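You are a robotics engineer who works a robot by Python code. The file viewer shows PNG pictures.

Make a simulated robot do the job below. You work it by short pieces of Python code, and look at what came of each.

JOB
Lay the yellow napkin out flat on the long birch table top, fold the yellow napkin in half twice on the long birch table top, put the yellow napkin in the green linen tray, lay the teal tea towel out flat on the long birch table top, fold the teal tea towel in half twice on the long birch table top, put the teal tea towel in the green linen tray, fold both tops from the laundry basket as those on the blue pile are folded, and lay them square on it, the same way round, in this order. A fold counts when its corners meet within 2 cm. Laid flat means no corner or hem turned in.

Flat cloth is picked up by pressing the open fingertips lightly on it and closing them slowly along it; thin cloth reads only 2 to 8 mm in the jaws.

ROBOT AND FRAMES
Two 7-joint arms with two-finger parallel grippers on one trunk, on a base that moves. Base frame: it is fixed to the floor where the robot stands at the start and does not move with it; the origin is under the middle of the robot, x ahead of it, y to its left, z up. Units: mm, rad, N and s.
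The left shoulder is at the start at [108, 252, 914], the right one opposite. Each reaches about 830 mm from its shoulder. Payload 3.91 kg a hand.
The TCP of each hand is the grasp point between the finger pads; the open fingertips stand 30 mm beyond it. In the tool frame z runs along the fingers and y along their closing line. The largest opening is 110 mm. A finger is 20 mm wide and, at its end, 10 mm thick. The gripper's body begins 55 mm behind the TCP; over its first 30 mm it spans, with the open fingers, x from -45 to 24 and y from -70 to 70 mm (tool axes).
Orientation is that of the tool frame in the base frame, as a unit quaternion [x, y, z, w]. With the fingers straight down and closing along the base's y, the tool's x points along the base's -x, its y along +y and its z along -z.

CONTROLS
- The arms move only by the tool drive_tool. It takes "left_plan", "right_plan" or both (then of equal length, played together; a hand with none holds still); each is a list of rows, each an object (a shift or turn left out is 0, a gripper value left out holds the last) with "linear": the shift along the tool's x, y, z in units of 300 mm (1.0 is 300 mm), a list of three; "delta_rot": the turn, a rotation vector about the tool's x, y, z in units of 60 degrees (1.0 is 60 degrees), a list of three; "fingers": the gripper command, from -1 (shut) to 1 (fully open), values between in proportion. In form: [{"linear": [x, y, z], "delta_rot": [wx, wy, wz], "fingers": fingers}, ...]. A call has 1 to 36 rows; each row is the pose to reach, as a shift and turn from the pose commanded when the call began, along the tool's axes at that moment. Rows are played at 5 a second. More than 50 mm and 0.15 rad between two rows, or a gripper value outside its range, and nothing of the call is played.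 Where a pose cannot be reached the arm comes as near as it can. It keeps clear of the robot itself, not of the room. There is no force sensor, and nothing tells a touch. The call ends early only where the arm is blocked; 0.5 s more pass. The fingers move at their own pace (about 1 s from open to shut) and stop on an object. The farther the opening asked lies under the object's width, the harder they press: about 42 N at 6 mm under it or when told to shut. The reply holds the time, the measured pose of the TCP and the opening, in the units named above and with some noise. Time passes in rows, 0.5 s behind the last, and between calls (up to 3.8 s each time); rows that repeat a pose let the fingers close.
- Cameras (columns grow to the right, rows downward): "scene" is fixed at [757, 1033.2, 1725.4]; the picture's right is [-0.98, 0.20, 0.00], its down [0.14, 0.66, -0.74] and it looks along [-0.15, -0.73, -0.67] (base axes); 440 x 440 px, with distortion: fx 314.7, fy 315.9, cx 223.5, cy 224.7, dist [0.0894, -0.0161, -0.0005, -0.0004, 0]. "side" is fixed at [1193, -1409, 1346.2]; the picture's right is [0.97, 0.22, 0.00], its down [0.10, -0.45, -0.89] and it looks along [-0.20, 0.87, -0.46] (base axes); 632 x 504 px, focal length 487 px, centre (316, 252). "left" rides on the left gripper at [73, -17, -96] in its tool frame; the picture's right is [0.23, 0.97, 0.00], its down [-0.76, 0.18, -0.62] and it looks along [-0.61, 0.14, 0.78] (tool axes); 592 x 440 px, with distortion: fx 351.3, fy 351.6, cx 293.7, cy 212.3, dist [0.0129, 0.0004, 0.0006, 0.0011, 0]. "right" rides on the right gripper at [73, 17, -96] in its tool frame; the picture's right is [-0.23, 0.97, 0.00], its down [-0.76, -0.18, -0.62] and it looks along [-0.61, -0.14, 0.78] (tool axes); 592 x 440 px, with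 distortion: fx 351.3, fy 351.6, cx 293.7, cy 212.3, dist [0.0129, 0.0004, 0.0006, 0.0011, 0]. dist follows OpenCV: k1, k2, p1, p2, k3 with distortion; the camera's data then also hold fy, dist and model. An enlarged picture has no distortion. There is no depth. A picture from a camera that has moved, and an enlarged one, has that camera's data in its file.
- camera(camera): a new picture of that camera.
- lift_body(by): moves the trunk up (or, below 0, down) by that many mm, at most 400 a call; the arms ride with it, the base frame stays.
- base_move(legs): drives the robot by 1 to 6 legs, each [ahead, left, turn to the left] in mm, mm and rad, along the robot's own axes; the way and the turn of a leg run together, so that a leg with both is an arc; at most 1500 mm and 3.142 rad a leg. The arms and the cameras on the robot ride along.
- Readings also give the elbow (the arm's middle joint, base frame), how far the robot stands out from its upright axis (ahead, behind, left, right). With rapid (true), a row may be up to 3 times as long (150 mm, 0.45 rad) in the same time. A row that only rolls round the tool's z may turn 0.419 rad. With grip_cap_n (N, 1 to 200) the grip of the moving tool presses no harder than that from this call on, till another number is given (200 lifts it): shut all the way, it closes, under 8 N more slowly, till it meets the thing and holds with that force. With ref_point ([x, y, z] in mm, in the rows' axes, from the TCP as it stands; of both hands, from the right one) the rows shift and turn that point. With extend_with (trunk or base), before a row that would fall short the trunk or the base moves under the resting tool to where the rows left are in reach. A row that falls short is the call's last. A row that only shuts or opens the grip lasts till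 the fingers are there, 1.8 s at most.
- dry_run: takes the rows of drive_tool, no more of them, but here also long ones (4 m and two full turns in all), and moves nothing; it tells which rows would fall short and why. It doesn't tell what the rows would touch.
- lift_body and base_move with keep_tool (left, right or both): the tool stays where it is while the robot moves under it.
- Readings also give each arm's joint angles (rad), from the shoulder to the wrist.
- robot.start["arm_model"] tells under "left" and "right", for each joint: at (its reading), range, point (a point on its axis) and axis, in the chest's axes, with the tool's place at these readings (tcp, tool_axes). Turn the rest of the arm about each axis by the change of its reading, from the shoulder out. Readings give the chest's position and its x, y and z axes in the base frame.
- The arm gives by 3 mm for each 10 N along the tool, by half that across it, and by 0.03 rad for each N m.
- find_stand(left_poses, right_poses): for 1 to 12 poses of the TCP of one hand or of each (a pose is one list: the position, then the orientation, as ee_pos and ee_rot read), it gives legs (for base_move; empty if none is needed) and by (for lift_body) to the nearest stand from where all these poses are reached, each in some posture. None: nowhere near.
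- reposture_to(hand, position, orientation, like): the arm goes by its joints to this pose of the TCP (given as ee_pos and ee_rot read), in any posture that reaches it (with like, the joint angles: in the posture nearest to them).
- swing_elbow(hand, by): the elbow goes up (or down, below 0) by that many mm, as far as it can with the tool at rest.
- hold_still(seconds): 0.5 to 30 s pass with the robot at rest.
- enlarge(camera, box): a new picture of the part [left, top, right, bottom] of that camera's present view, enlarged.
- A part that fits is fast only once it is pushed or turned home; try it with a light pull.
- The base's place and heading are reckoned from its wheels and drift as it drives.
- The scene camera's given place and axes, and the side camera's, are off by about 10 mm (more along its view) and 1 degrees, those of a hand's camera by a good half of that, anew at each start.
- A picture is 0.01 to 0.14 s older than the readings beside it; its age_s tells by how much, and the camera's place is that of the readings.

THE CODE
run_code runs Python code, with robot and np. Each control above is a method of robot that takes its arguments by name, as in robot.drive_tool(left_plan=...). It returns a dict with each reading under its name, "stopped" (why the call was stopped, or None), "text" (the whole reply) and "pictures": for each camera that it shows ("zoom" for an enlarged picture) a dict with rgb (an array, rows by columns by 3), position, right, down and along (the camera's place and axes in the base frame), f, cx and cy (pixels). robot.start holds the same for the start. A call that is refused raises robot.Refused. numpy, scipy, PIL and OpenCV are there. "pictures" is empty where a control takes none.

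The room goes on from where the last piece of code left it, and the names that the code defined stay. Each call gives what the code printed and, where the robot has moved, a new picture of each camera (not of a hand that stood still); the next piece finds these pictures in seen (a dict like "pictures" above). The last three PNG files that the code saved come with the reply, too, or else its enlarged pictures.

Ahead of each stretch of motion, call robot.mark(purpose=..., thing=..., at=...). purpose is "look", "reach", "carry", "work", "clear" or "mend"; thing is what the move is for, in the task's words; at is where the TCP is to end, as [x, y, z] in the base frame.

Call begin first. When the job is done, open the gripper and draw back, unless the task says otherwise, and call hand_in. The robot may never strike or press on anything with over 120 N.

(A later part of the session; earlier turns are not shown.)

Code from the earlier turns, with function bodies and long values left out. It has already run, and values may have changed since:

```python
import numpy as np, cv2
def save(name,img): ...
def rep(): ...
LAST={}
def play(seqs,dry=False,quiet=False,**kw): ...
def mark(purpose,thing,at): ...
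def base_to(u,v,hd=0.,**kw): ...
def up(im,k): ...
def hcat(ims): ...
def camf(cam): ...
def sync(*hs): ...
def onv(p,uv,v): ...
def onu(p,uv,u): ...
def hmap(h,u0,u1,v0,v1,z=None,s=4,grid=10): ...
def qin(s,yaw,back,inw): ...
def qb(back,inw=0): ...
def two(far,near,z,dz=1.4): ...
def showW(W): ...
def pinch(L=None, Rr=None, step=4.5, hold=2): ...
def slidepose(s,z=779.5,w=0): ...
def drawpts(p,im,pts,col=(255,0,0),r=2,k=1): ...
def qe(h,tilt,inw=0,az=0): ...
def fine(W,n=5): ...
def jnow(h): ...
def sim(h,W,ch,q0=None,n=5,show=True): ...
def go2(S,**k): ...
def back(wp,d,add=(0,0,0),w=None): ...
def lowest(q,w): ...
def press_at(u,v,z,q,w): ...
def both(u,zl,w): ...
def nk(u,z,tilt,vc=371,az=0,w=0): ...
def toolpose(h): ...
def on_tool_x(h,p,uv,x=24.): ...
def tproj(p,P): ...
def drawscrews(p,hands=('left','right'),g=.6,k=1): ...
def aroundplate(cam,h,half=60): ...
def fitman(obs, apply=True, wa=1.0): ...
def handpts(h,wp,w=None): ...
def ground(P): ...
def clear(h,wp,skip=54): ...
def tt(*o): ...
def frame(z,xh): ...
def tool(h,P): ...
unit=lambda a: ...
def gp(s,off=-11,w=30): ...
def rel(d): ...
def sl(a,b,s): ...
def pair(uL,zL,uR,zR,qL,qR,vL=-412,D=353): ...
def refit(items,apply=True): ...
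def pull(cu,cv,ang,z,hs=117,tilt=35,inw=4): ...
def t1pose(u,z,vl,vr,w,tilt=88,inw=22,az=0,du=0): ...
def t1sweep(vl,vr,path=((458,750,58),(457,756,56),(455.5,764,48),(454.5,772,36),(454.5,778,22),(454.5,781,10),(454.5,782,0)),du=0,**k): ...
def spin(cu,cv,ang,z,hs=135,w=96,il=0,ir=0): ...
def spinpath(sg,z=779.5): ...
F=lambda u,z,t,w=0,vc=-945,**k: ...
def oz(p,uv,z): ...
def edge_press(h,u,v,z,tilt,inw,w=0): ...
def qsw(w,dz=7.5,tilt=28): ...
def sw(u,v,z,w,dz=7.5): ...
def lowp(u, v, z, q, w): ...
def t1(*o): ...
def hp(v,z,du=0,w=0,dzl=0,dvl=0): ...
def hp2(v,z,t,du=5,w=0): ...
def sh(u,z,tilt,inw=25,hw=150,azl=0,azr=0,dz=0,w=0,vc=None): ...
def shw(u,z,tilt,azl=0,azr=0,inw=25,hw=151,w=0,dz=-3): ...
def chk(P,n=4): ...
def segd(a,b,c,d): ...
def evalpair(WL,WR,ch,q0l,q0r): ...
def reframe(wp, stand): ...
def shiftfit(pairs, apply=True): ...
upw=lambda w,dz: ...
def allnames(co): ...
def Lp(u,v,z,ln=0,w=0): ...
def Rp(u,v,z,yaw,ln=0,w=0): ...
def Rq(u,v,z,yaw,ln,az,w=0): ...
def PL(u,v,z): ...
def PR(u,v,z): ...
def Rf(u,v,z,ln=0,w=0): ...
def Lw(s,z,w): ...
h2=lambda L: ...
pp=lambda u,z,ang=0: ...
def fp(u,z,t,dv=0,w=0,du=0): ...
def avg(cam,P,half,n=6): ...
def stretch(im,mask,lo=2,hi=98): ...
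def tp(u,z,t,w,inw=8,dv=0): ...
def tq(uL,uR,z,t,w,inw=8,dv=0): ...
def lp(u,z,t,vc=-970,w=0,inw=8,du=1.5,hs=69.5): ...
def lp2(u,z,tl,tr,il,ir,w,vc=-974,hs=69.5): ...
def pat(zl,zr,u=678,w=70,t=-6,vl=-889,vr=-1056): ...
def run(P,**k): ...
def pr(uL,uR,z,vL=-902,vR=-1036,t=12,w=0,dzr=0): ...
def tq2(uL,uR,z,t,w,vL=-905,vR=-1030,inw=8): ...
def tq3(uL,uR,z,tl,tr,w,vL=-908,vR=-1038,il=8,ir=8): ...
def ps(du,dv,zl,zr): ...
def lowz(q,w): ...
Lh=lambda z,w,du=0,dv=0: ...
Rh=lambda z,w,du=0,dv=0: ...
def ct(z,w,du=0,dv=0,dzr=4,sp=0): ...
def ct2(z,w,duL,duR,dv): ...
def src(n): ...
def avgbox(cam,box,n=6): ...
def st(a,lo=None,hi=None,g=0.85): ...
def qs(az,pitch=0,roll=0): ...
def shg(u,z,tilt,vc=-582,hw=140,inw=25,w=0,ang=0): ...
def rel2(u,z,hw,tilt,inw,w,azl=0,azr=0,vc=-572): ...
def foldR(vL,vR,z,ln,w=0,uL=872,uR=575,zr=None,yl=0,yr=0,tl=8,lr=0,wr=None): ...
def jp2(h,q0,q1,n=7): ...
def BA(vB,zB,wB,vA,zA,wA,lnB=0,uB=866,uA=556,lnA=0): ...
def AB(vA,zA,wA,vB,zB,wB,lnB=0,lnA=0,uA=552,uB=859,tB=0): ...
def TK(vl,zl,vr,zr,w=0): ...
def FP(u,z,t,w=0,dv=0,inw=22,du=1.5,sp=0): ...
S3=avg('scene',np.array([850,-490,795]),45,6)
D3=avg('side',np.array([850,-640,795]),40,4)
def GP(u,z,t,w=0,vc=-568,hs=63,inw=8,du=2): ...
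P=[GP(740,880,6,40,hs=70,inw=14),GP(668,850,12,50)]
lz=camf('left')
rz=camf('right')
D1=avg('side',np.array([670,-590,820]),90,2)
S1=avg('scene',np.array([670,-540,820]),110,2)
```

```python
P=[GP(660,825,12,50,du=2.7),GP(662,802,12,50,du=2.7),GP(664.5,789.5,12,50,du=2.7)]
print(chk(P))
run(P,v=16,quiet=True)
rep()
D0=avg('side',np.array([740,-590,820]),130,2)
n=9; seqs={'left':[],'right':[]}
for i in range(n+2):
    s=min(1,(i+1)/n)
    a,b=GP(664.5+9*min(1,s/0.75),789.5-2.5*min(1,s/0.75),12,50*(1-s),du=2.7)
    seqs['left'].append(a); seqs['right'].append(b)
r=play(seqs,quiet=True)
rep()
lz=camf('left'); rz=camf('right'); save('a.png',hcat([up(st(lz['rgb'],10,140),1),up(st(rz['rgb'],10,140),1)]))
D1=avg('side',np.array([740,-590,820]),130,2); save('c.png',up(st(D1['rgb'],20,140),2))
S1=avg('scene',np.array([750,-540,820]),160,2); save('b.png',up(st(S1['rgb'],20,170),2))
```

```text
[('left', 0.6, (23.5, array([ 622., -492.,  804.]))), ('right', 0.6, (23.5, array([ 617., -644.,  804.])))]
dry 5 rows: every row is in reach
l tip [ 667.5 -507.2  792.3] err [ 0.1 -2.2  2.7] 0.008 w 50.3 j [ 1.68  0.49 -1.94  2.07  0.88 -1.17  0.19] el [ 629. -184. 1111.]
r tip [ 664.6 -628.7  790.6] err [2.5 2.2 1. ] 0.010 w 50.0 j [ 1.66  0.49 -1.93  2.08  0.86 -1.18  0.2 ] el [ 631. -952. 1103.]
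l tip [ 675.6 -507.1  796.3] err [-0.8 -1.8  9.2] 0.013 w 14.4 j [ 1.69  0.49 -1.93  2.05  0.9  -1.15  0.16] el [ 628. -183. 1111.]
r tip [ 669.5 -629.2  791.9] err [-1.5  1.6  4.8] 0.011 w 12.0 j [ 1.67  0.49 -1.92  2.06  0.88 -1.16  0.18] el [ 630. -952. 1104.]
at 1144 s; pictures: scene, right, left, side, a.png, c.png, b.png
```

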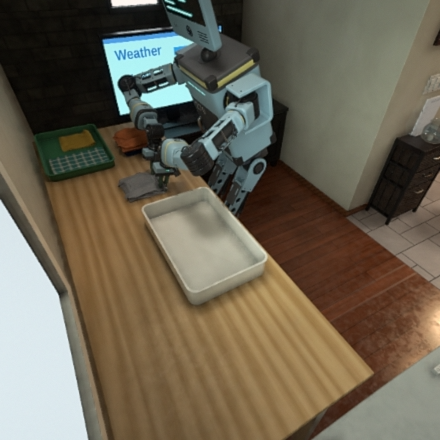

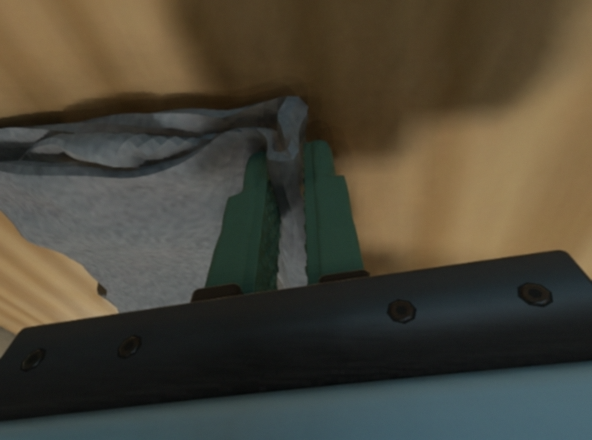

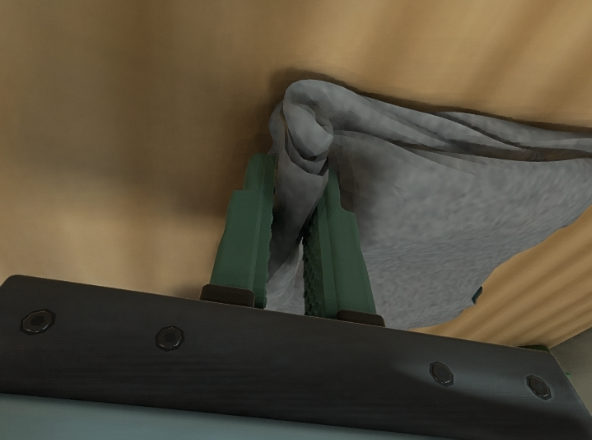

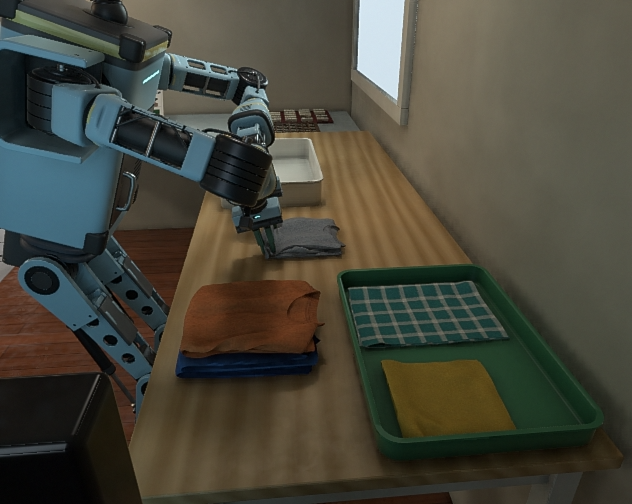

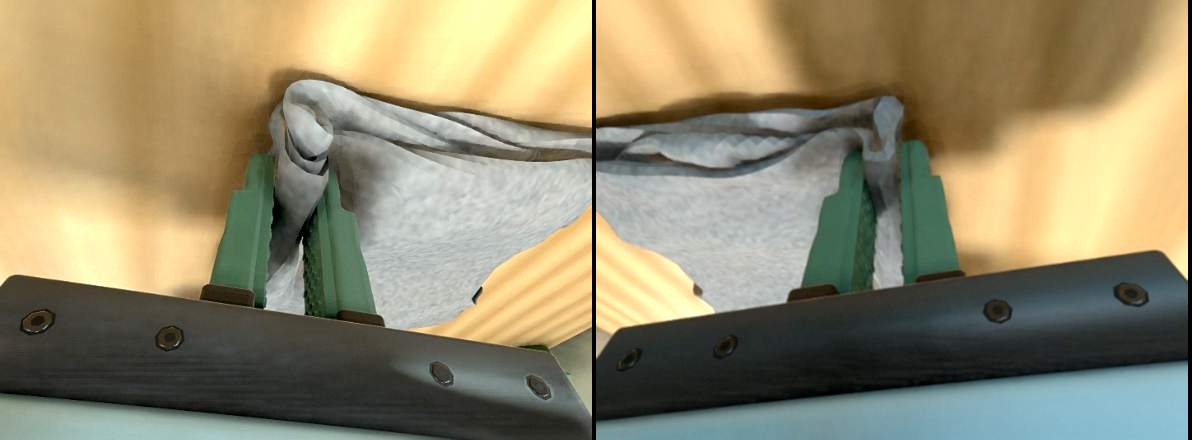

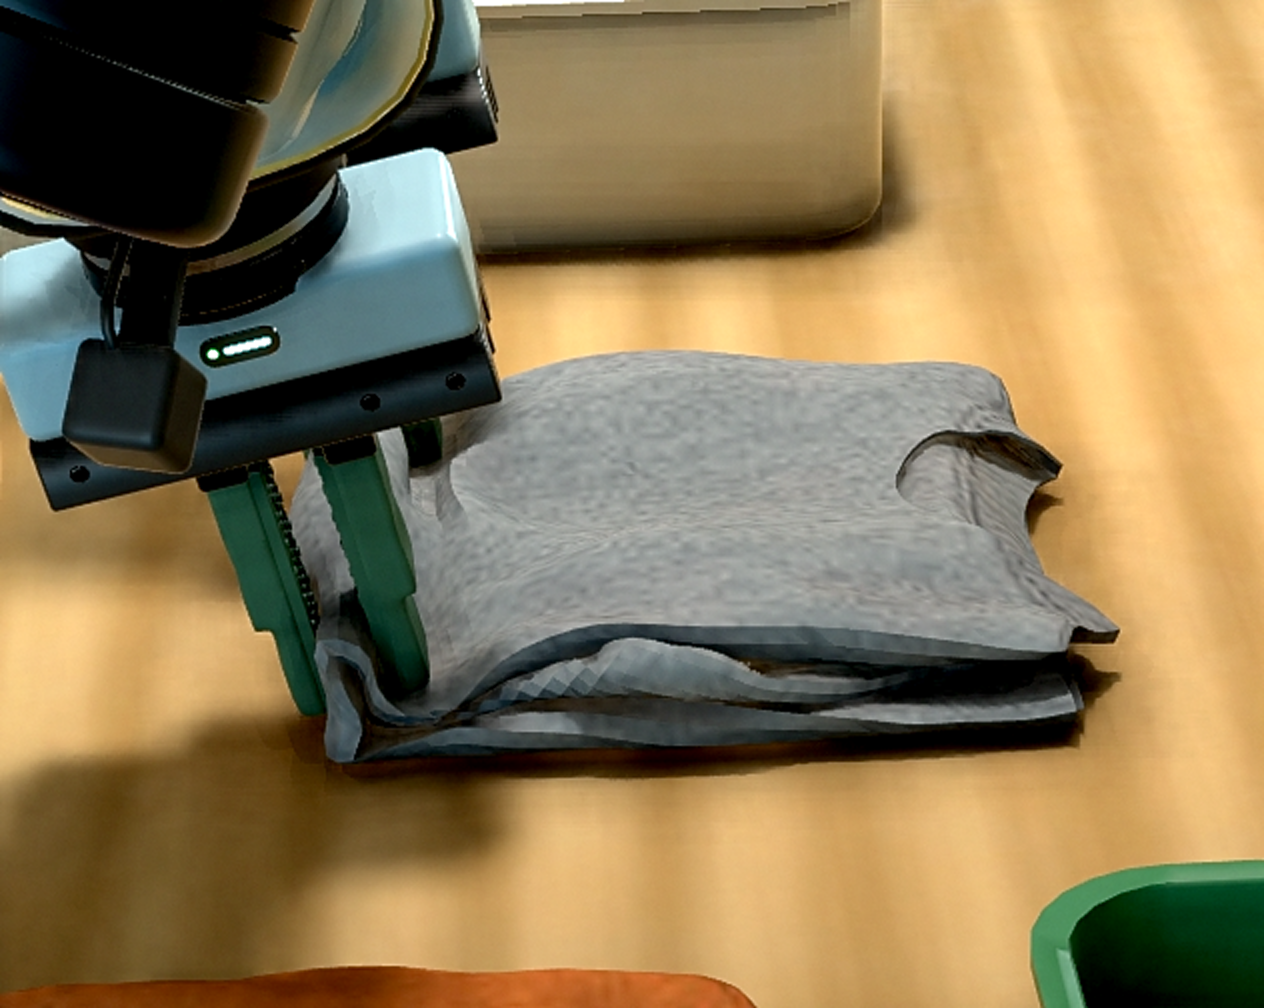

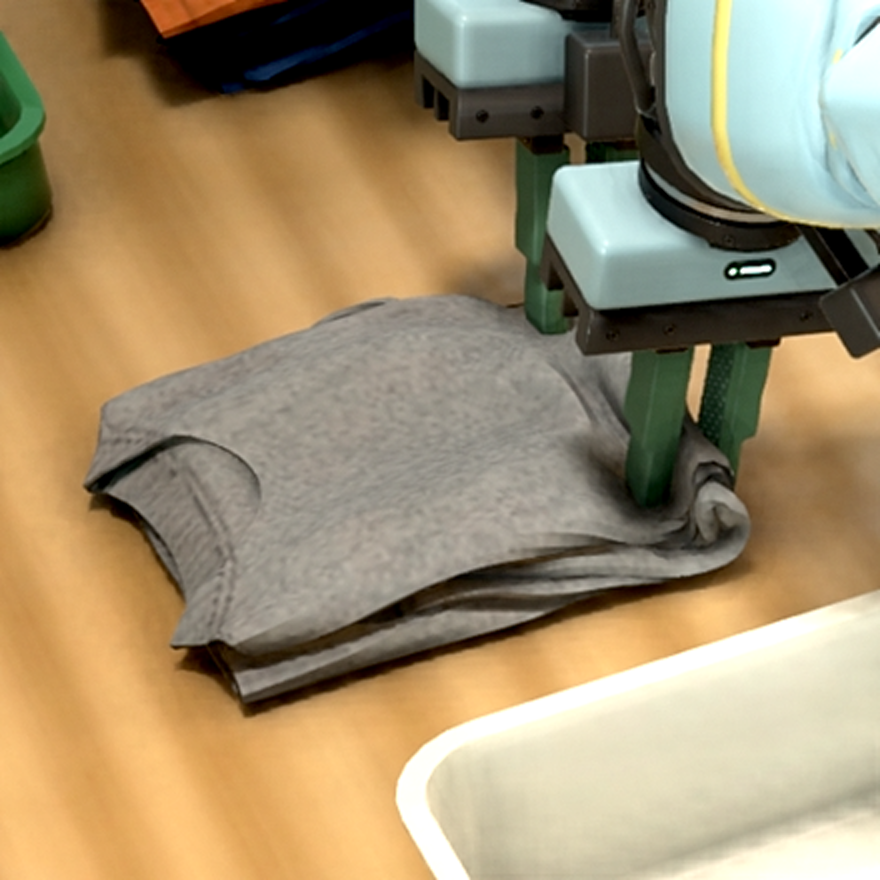

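```python
def GP2(u,z,t,w=0,vc=-568,hs=62,inw=8,du=2): return GP(u,z,t,w,vc,hs,inw,du)
P=[GP2(677,805,12,du=2.7),GP2(695,850,12),GP2(738,915,14),GP2(790,972,17),GP2(835,1020,20,vc=-578,du=1),GP2(868,1075,22,vc=-622,du=1)]
mark('carry','grey top',(754,-968,1075))
run(P,v=22,quiet=True)
rep()
D1=avg('side',np.array([860,-620,960]),150,1); save('c.png',up(st(D1['rgb'],10,140),2))
S1=avg('scene',np.array([860,-620,960]),180,1); save('b.png',up(st(S1['rgb'],10,170),2))
```

```text
dry 18 rows: every row is in reach
l tip [ 869.1 -557.4 1076. ] err [0.1 2.5 1.1] 0.004 w 13.2 j [ 2.14  0.29 -1.61  1.51  1.46 -1.35 -0.35] el [ 653. -251. 1261.]
r tip [ 866.9 -682.4 1074.7] err [-0.1  1.6 -0.2] 0.003 w 11.1 j [ 2.15  0.57 -1.62  1.69  1.48 -1.33 -0.45] el [ 625. -976. 1255.]
at 1151 s; pictures: scene, right, left, side, c.png, b.png
```

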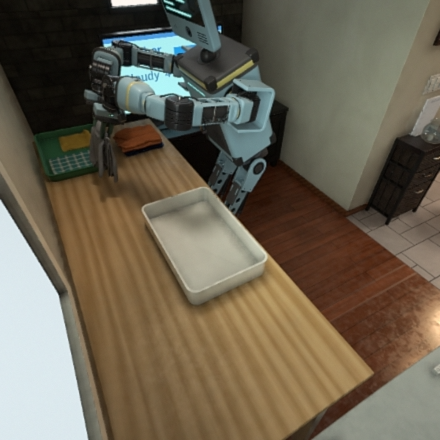

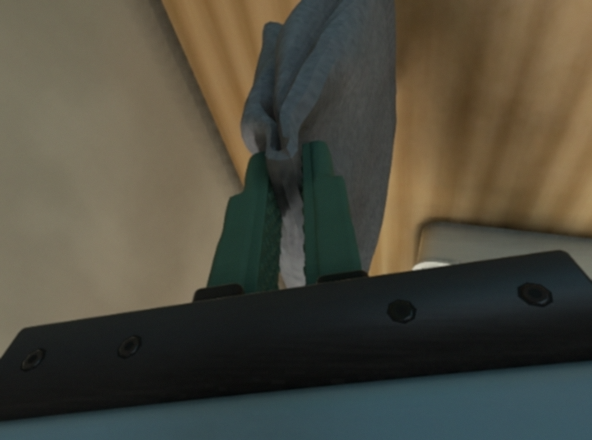

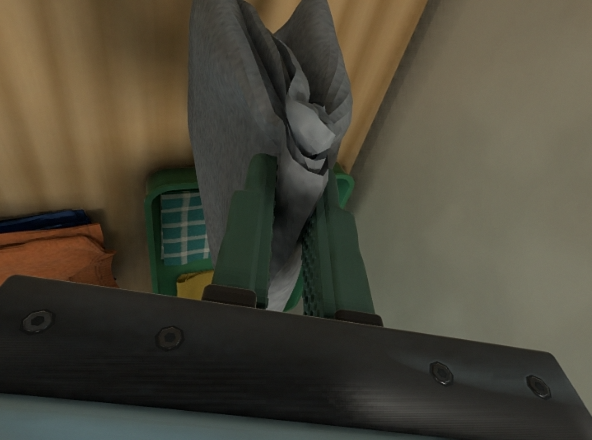

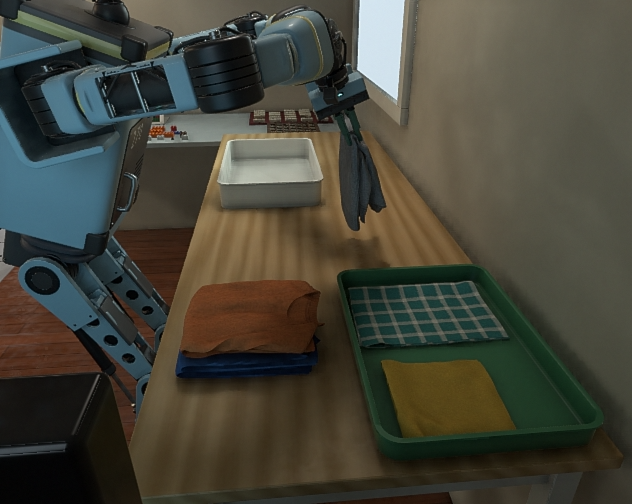

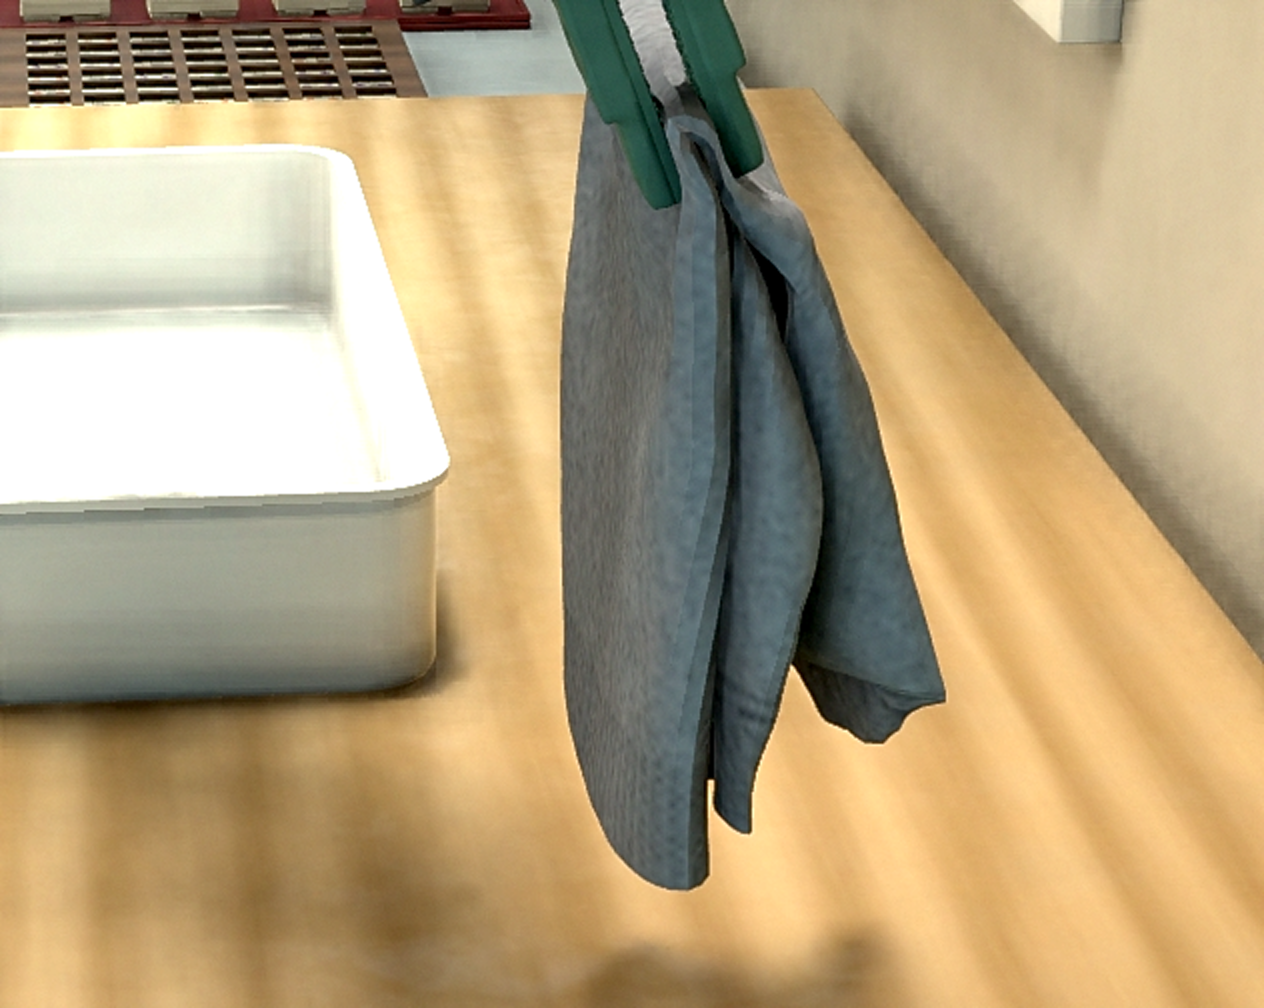

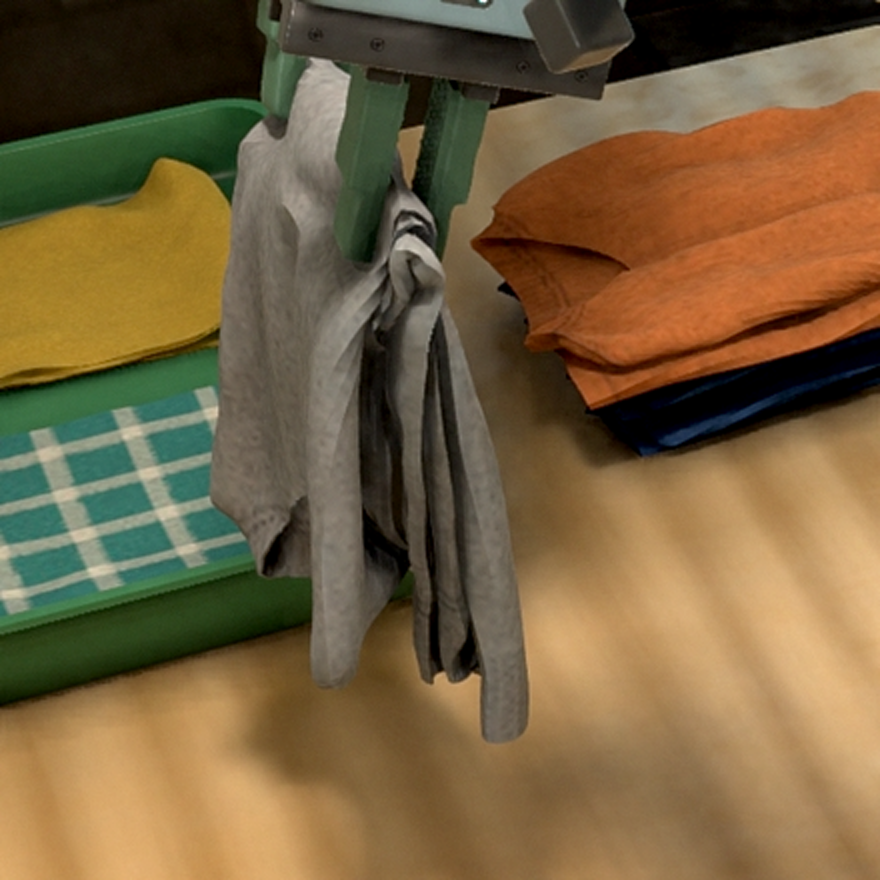

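```python
print('hem R',onv(D1,(690/2,888/2),-712),'sh R',onv(D1,(943/2,700/2),-705),'collar R',onv(D1,(875/2,742/2),-672),'cuff R',onv(D1,(745/2,832/2),-695))
print('hem L',onv(S1,(503/2,742/2),-530),'sh L',onv(S1,(332/2,686/2),-535))
mark('carry','grey top',(762,-968,1075))
r=base_to(178,-911,0); LAST['r']=r
rep()
za=aroundplate('side','right',70); zc=aroundplate('scene','left',50)
save('a.png',drawscrews(za,k=2)); save('b.png',drawscrews(zc,k=2))
```

```text
hem R [ 865.2 -712.   876.5] sh R [ 937.1 -705.   928.7] collar R [ 925.8 -672.   902.4] cuff R [ 883.8 -695.   885.6]
hem L [ 877.2 -530.   873.7] sh L [ 933.  -535.   916.3]
base (array([ 185.4761134 , -909.33129714]), np.float64(0.0017912279815551768)) None
l tip [ 761.4 -897.1 1075.4] err [0. 0. 0.] 0.000 w 13.2 j [ 2.14  0.29 -1.61  1.51  1.46 -1.34 -0.35] el [ 549. -588. 1257.]
r tip [  759.  -1020.7  1075.2] err [0. 0. 0.] 0.000 w 11.1 j [ 2.15  0.57 -1.62  1.69  1.48 -1.33 -0.45] el [  516. -1314.  1257.]
at 1156 s; pictures: scene, right, left, side, a.png, b.png
```

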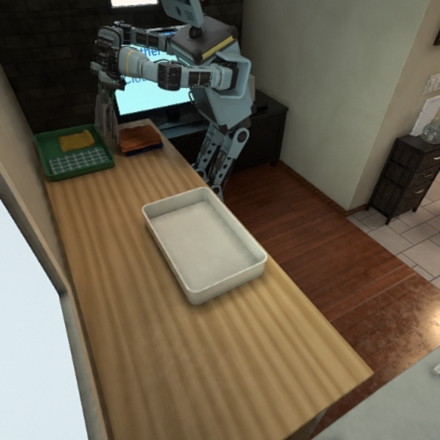

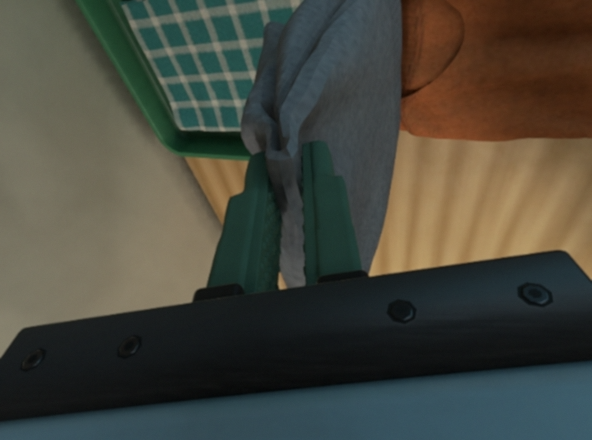

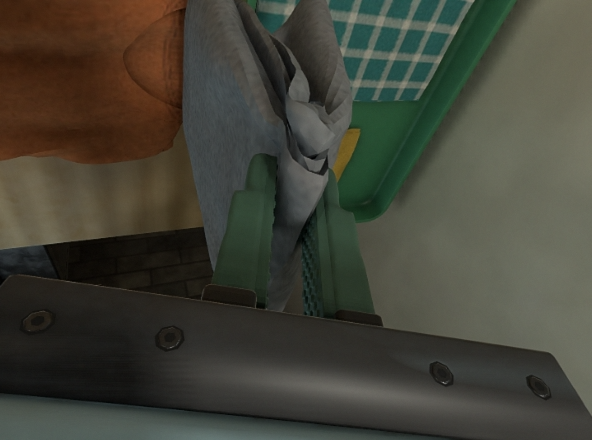

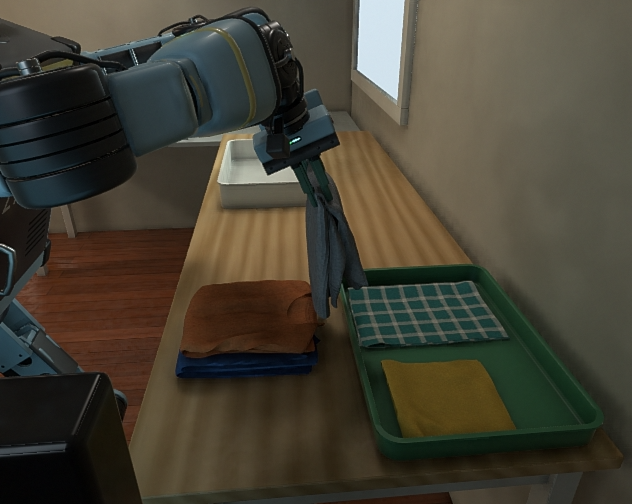

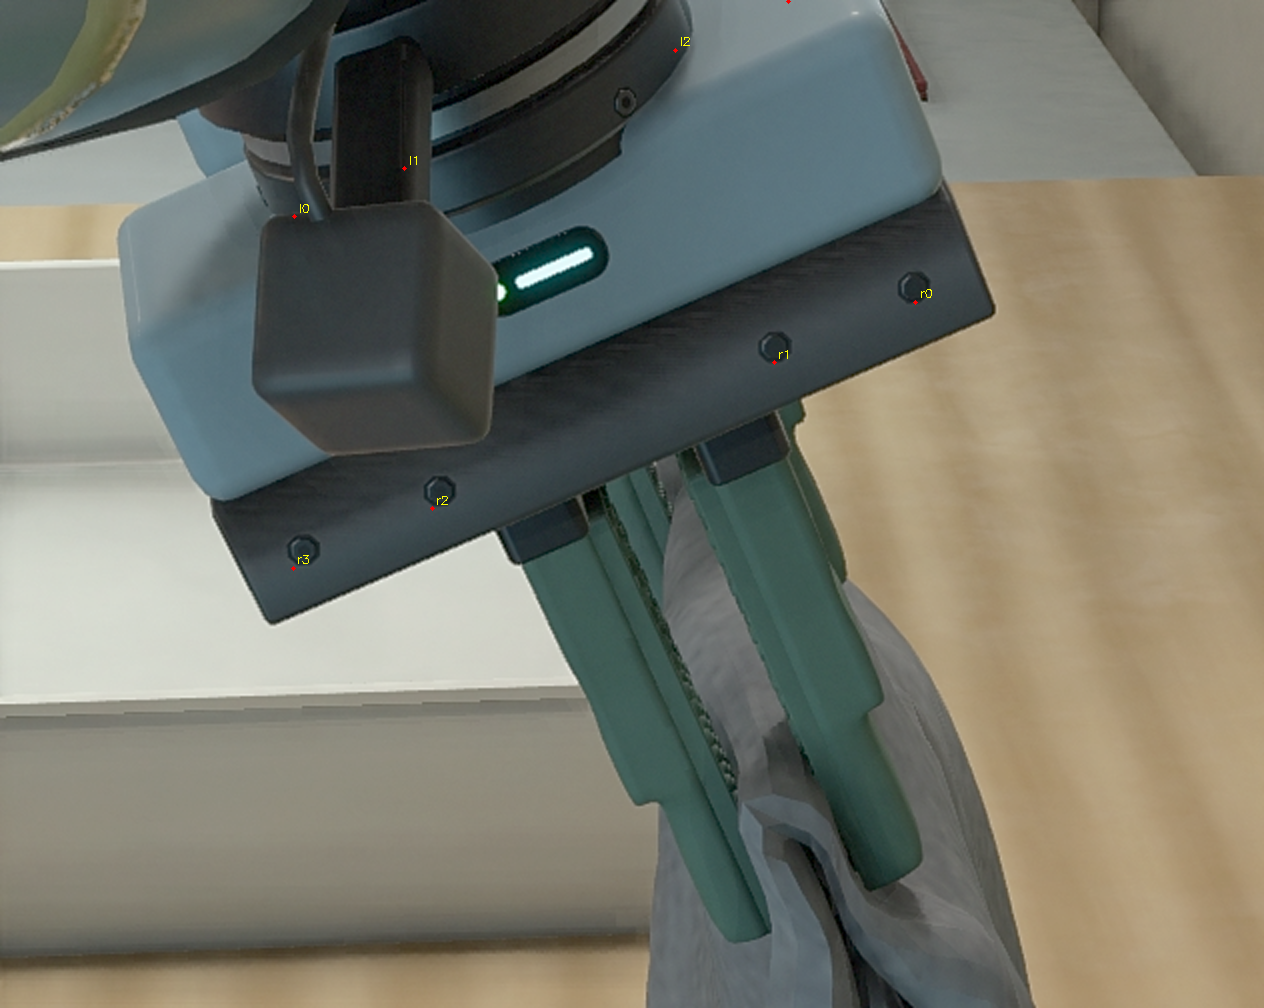

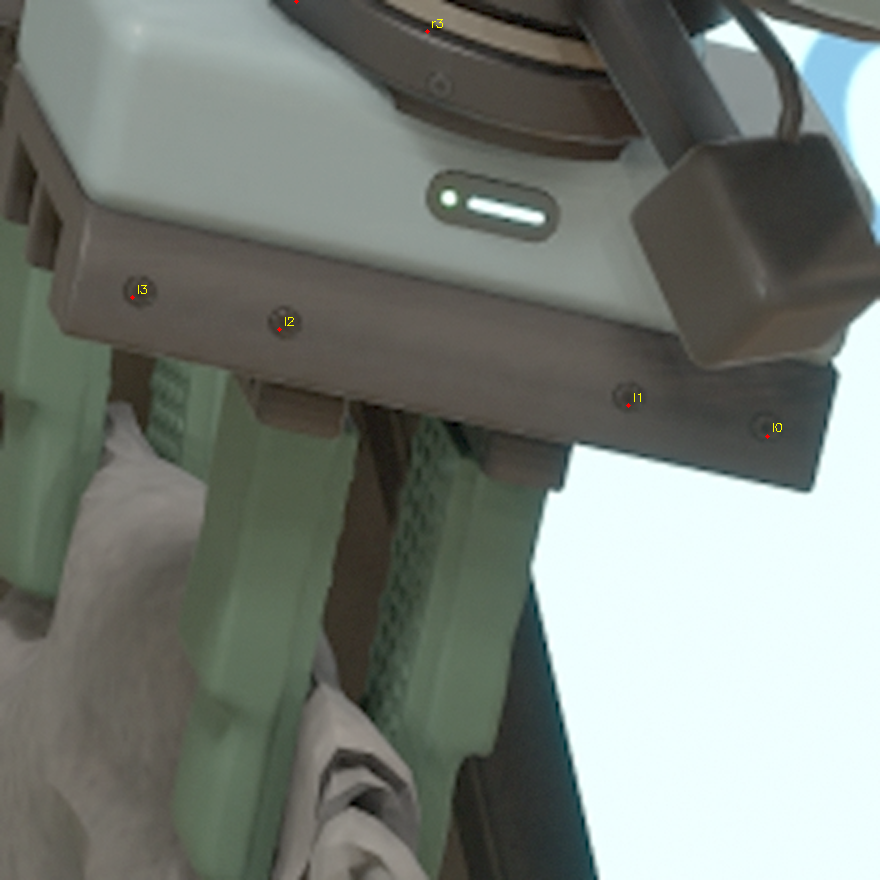

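```python
refit([(za,'right',h2([(913,287),(774,347),(439,492),(303,551)])),(zc,'left',h2([(140,291),(284,322),(628,397),(766,428)]))]); sync('left','right')
D1=avg('side',np.array([740,-980,900]),120,2); save('c.png',up(st(D1['rgb'],10,130),2))
S1=avg('scene',np.array([740,-960,900]),160,4); save('b.png',up(st(S1['rgb'],10,150),2))
rep()
```

```text
right [0 1 2 3] [-1. -7.]
left [3 2 1 0] [ 4. -3.]
du,dv,da*400,dz [ 0.  -0.6  1.8  1.5] res [ 0.8 -0.   0.4  0.1 -0.5  0.3 -0.8  0.3 -0.8  0.  -0.3  0.2  0.5  0.3
  0.7  0.2  0.5  1.5]
{'d': array([ -1.94565788, -14.83785265,   0.        ]), 'a': np.float64(0.014843940950855042)} (array([ 185.47677367, -909.89859979]), np.float64(0.006343940950855054))
l tip [ 761.3 -895.  1075.4] err [0. 0. 0.] 0.000 w 13.2 j [ 2.14  0.29 -1.61  1.51  1.46 -1.34 -0.35] el [ 548. -587. 1257.]
r tip [  759.5 -1018.7  1075.2] err [0. 0. 0.] 0.000 w 11.1 j [ 2.15  0.57 -1.62  1.69  1.48 -1.33 -0.45] el [  518. -1313.  1257.]
at 1156 s; pictures: c.png, b.png
```

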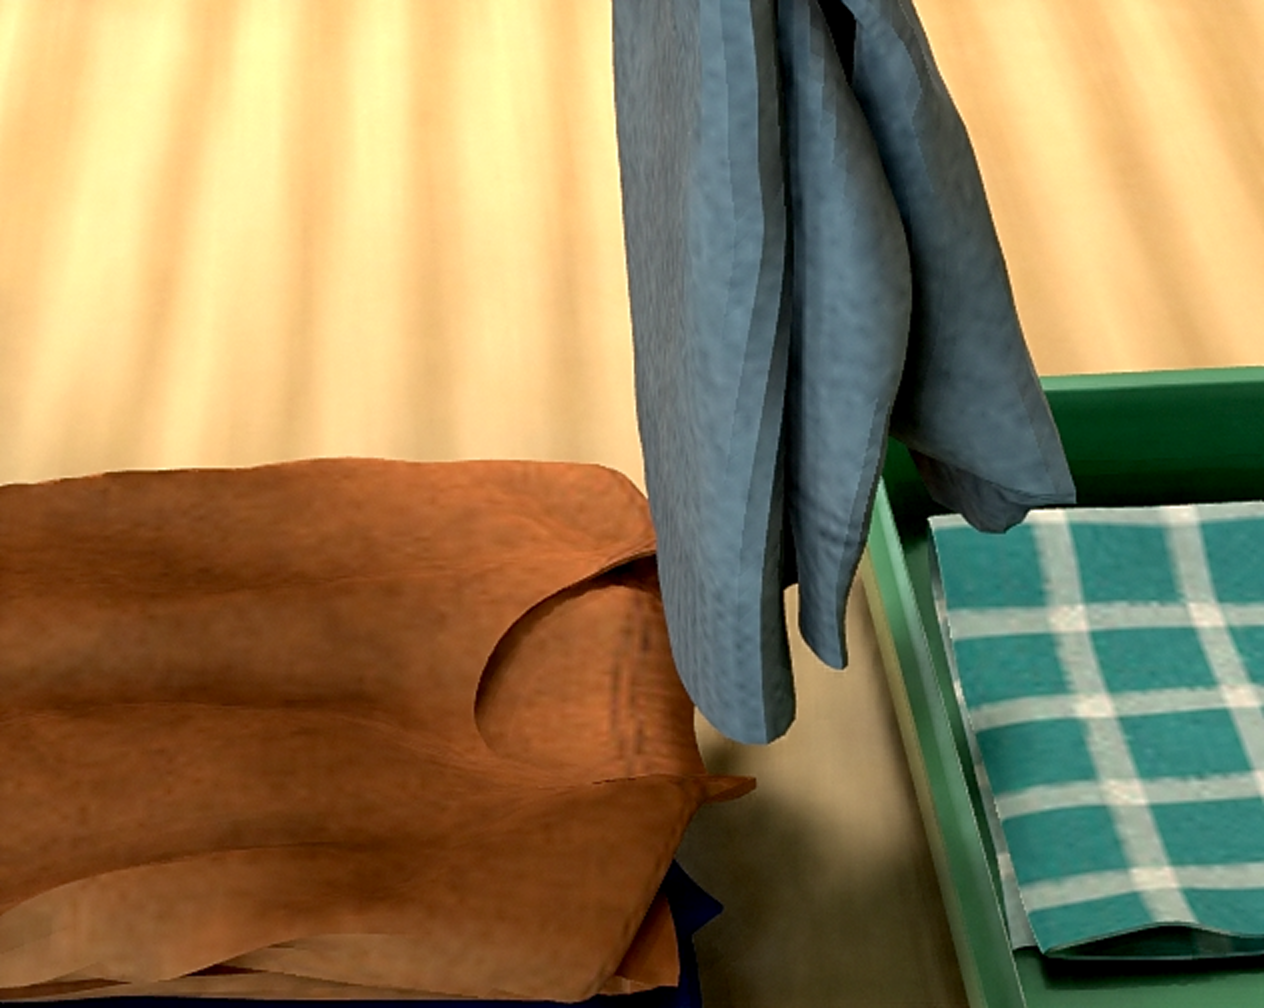

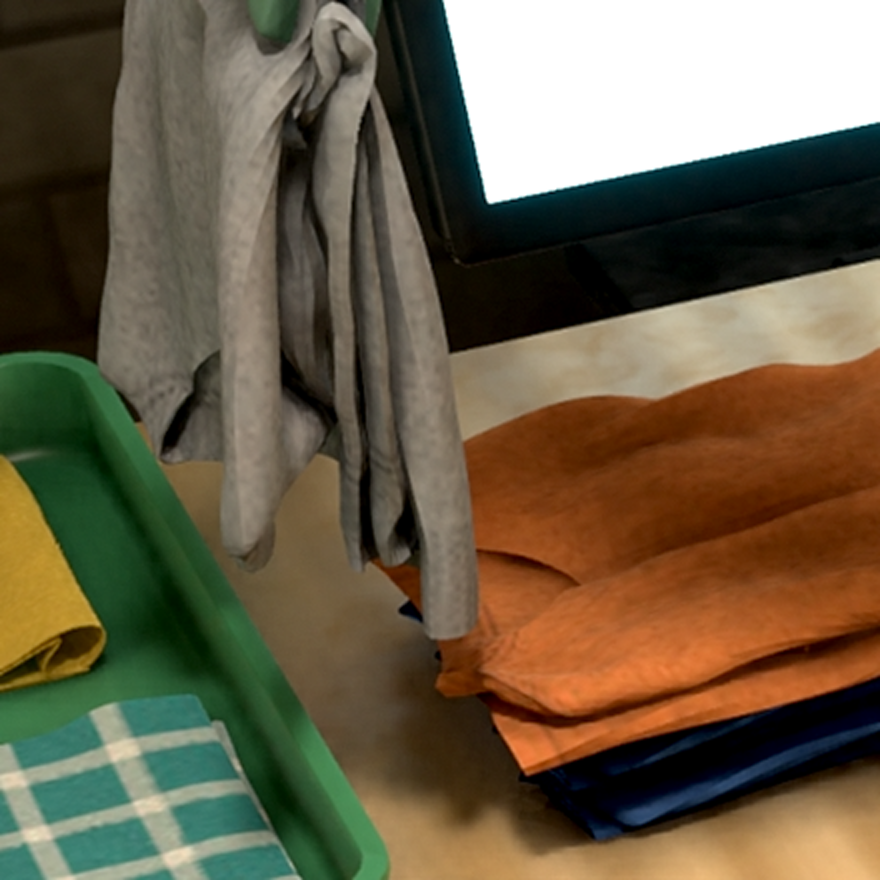

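```python
def LP(u,z,t,w=0,vc=-970,hs=62,inw=8,du=1): return GP(u,z,t,w,vc,hs,inw,du)
P=[LP(756,1052,24,vc=-969),LP(738,1037,25),LP(708,1023,25),LP(672,1004,24)]
mark('carry','grey top',(558,-970,858))
run(P,v=14,quiet=True)
rep()
D1=avg('side',np.array([700,-980,900]),130,2); save('c.png',up(st(D1['rgb'],10,130),2))
S1=avg('scene',np.array([700,-960,900]),160,3); save('b.png',up(st(S1['rgb'],10,150),2))
```

```text
dry 10 rows: every row is in reach
l tip [ 673.1 -907.7 1003.5] err [ 0.   0.4 -0.5] 0.003 w 13.1 j [ 2.08  0.34 -1.69  1.91  1.25 -1.31  0.02] el [ 551. -570. 1235.]
r tip [  671.1 -1032.5  1004. ] err [-0.  -0.5 -0. ] 0.005 w 11.1 j [ 2.07  0.74 -1.69  2.12  1.24 -1.28 -0.14] el [  497. -1359.  1225.]
at 1159 s; pictures: scene, right, left, side, c.png, b.png
```

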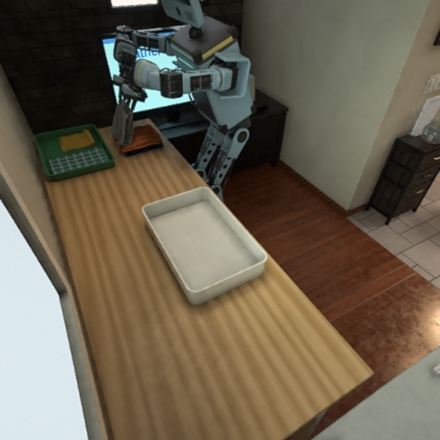

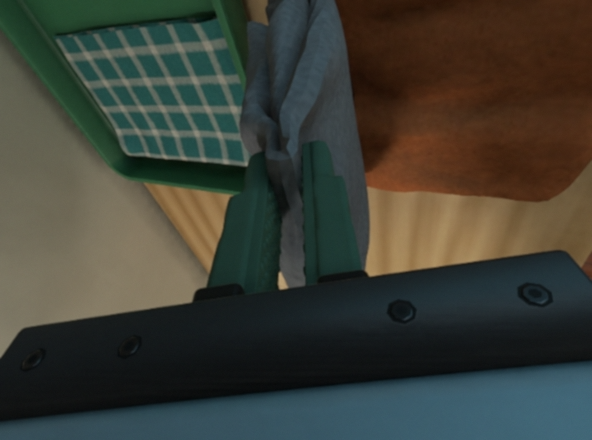

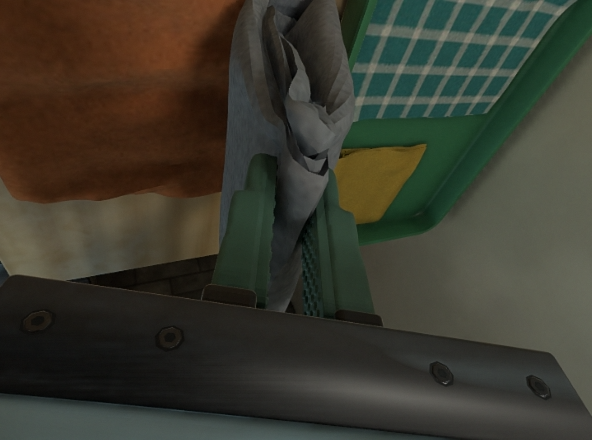

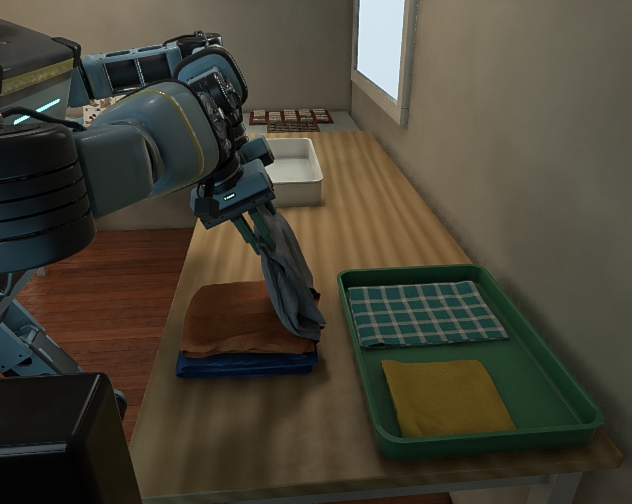

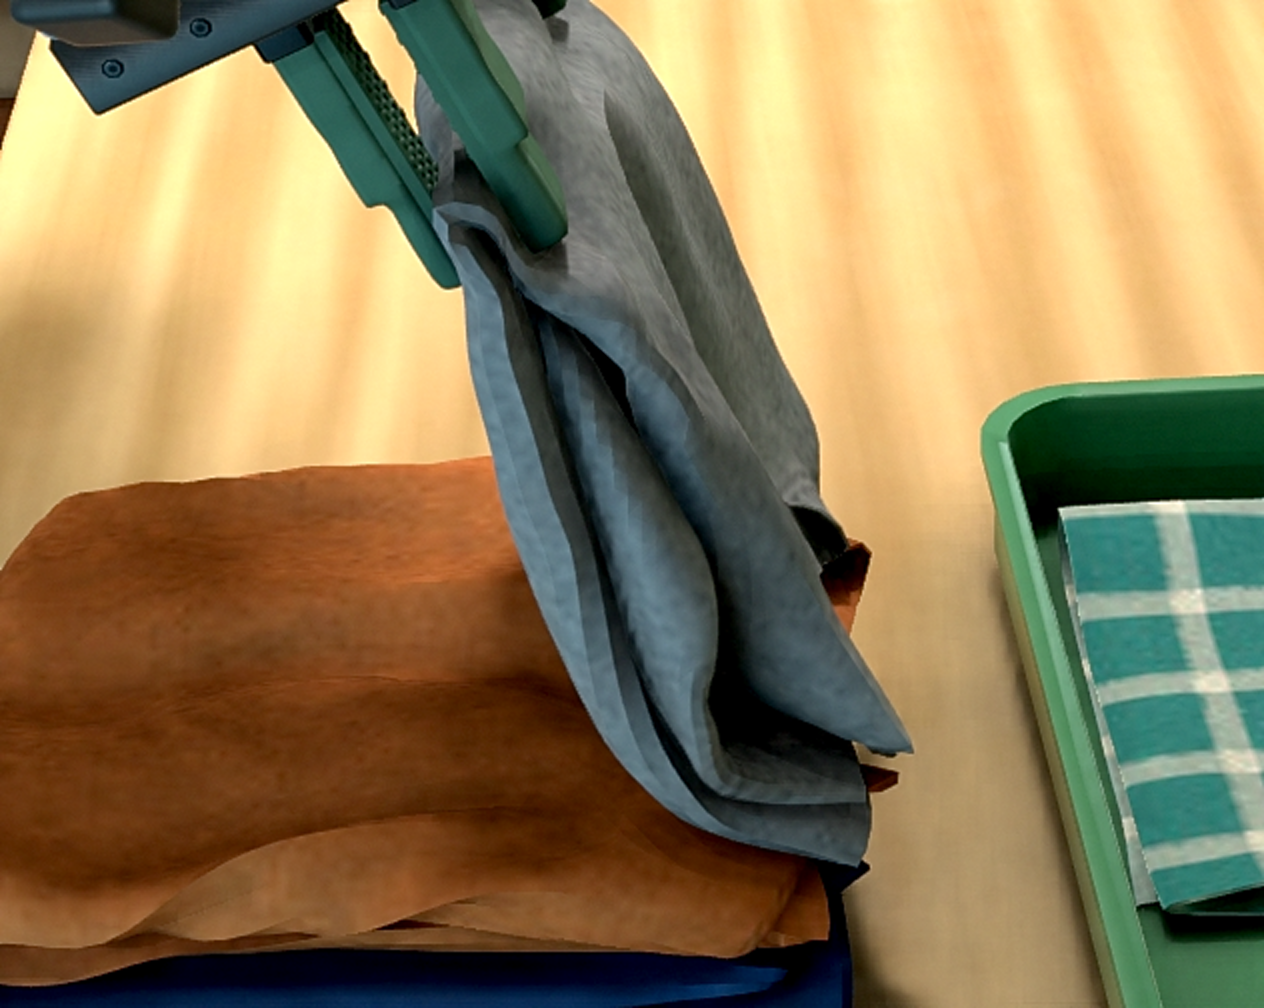

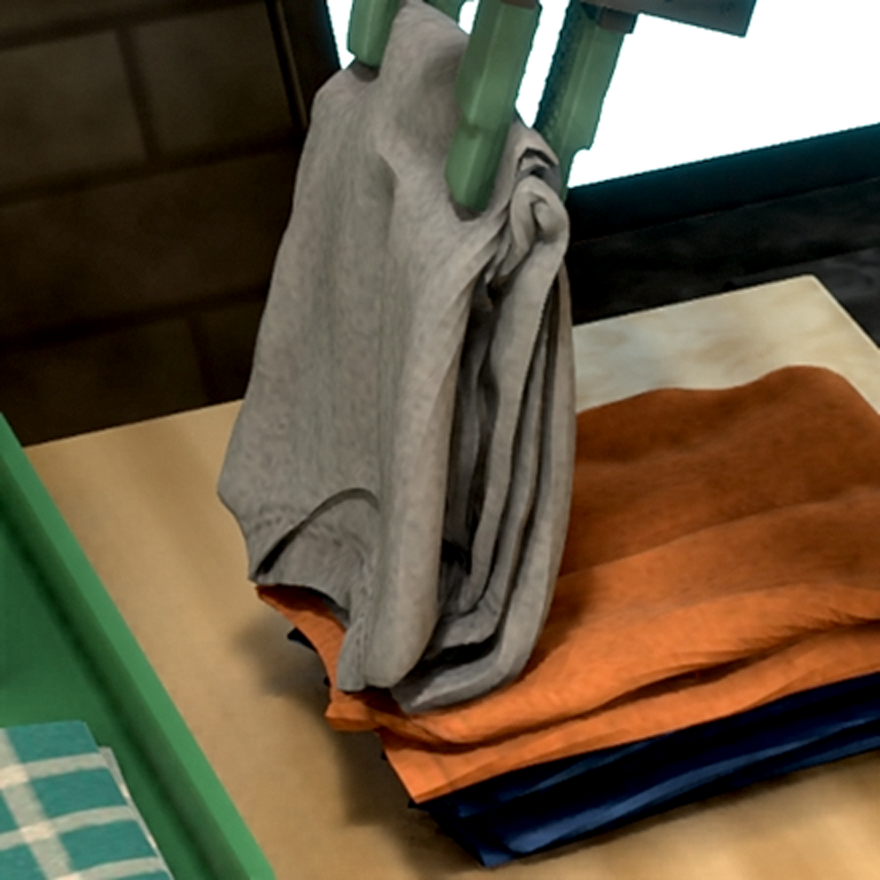

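```python
print('hem R',[np.round(onv(D1,(862/2,863/2),v)) for v in (-1050,-1057,-1065)])
print('hem L',[np.round(onv(S1,(403/2,712/2),v)) for v in (-868,-875,-885)])
print('sh R',tt((D1,912,750),(S1,218,493)),'collar R',tt((D1,880,753),(S1,252,582)),'orange collar R',tt((D1,898,775),(S1,257,590)))
```

```text
hem R [array([  753., -1050.,   835.]), array([  752., -1057.,   840.]), array([  751., -1065.,   846.])]
hem L [array([ 750., -868.,  850.]), array([ 749., -875.,  846.]), array([ 747., -885.,  841.])]
sh R (array([  766.7, -1038.6,   860.2]), array([0.4, 0.4])) collar R (array([  764.5, -1009.3,   838.1]), array([3.1, 3.1])) orange collar R (array([  766. , -1012.2,   833.3]), array([0.1, 0.1]))
at 1159 s; pictures: none, as the robot has not moved
```

```python
P=[LP(655,1001,23),LP(640,994,22)]
run(P,v=9,quiet=True)
D1=avg('side',np.array([700,-980,900]),130,2); save('c.png',up(st(D1['rgb'],10,130),2))
S1=avg('scene',np.array([700,-960,900]),160,3); save('b.png',up(st(S1['rgb'],10,150),2))
```

```text
dry 5 rows: every row is in reach
at 1164 s; pictures: scene, right, left, side, c.png, b.png
```

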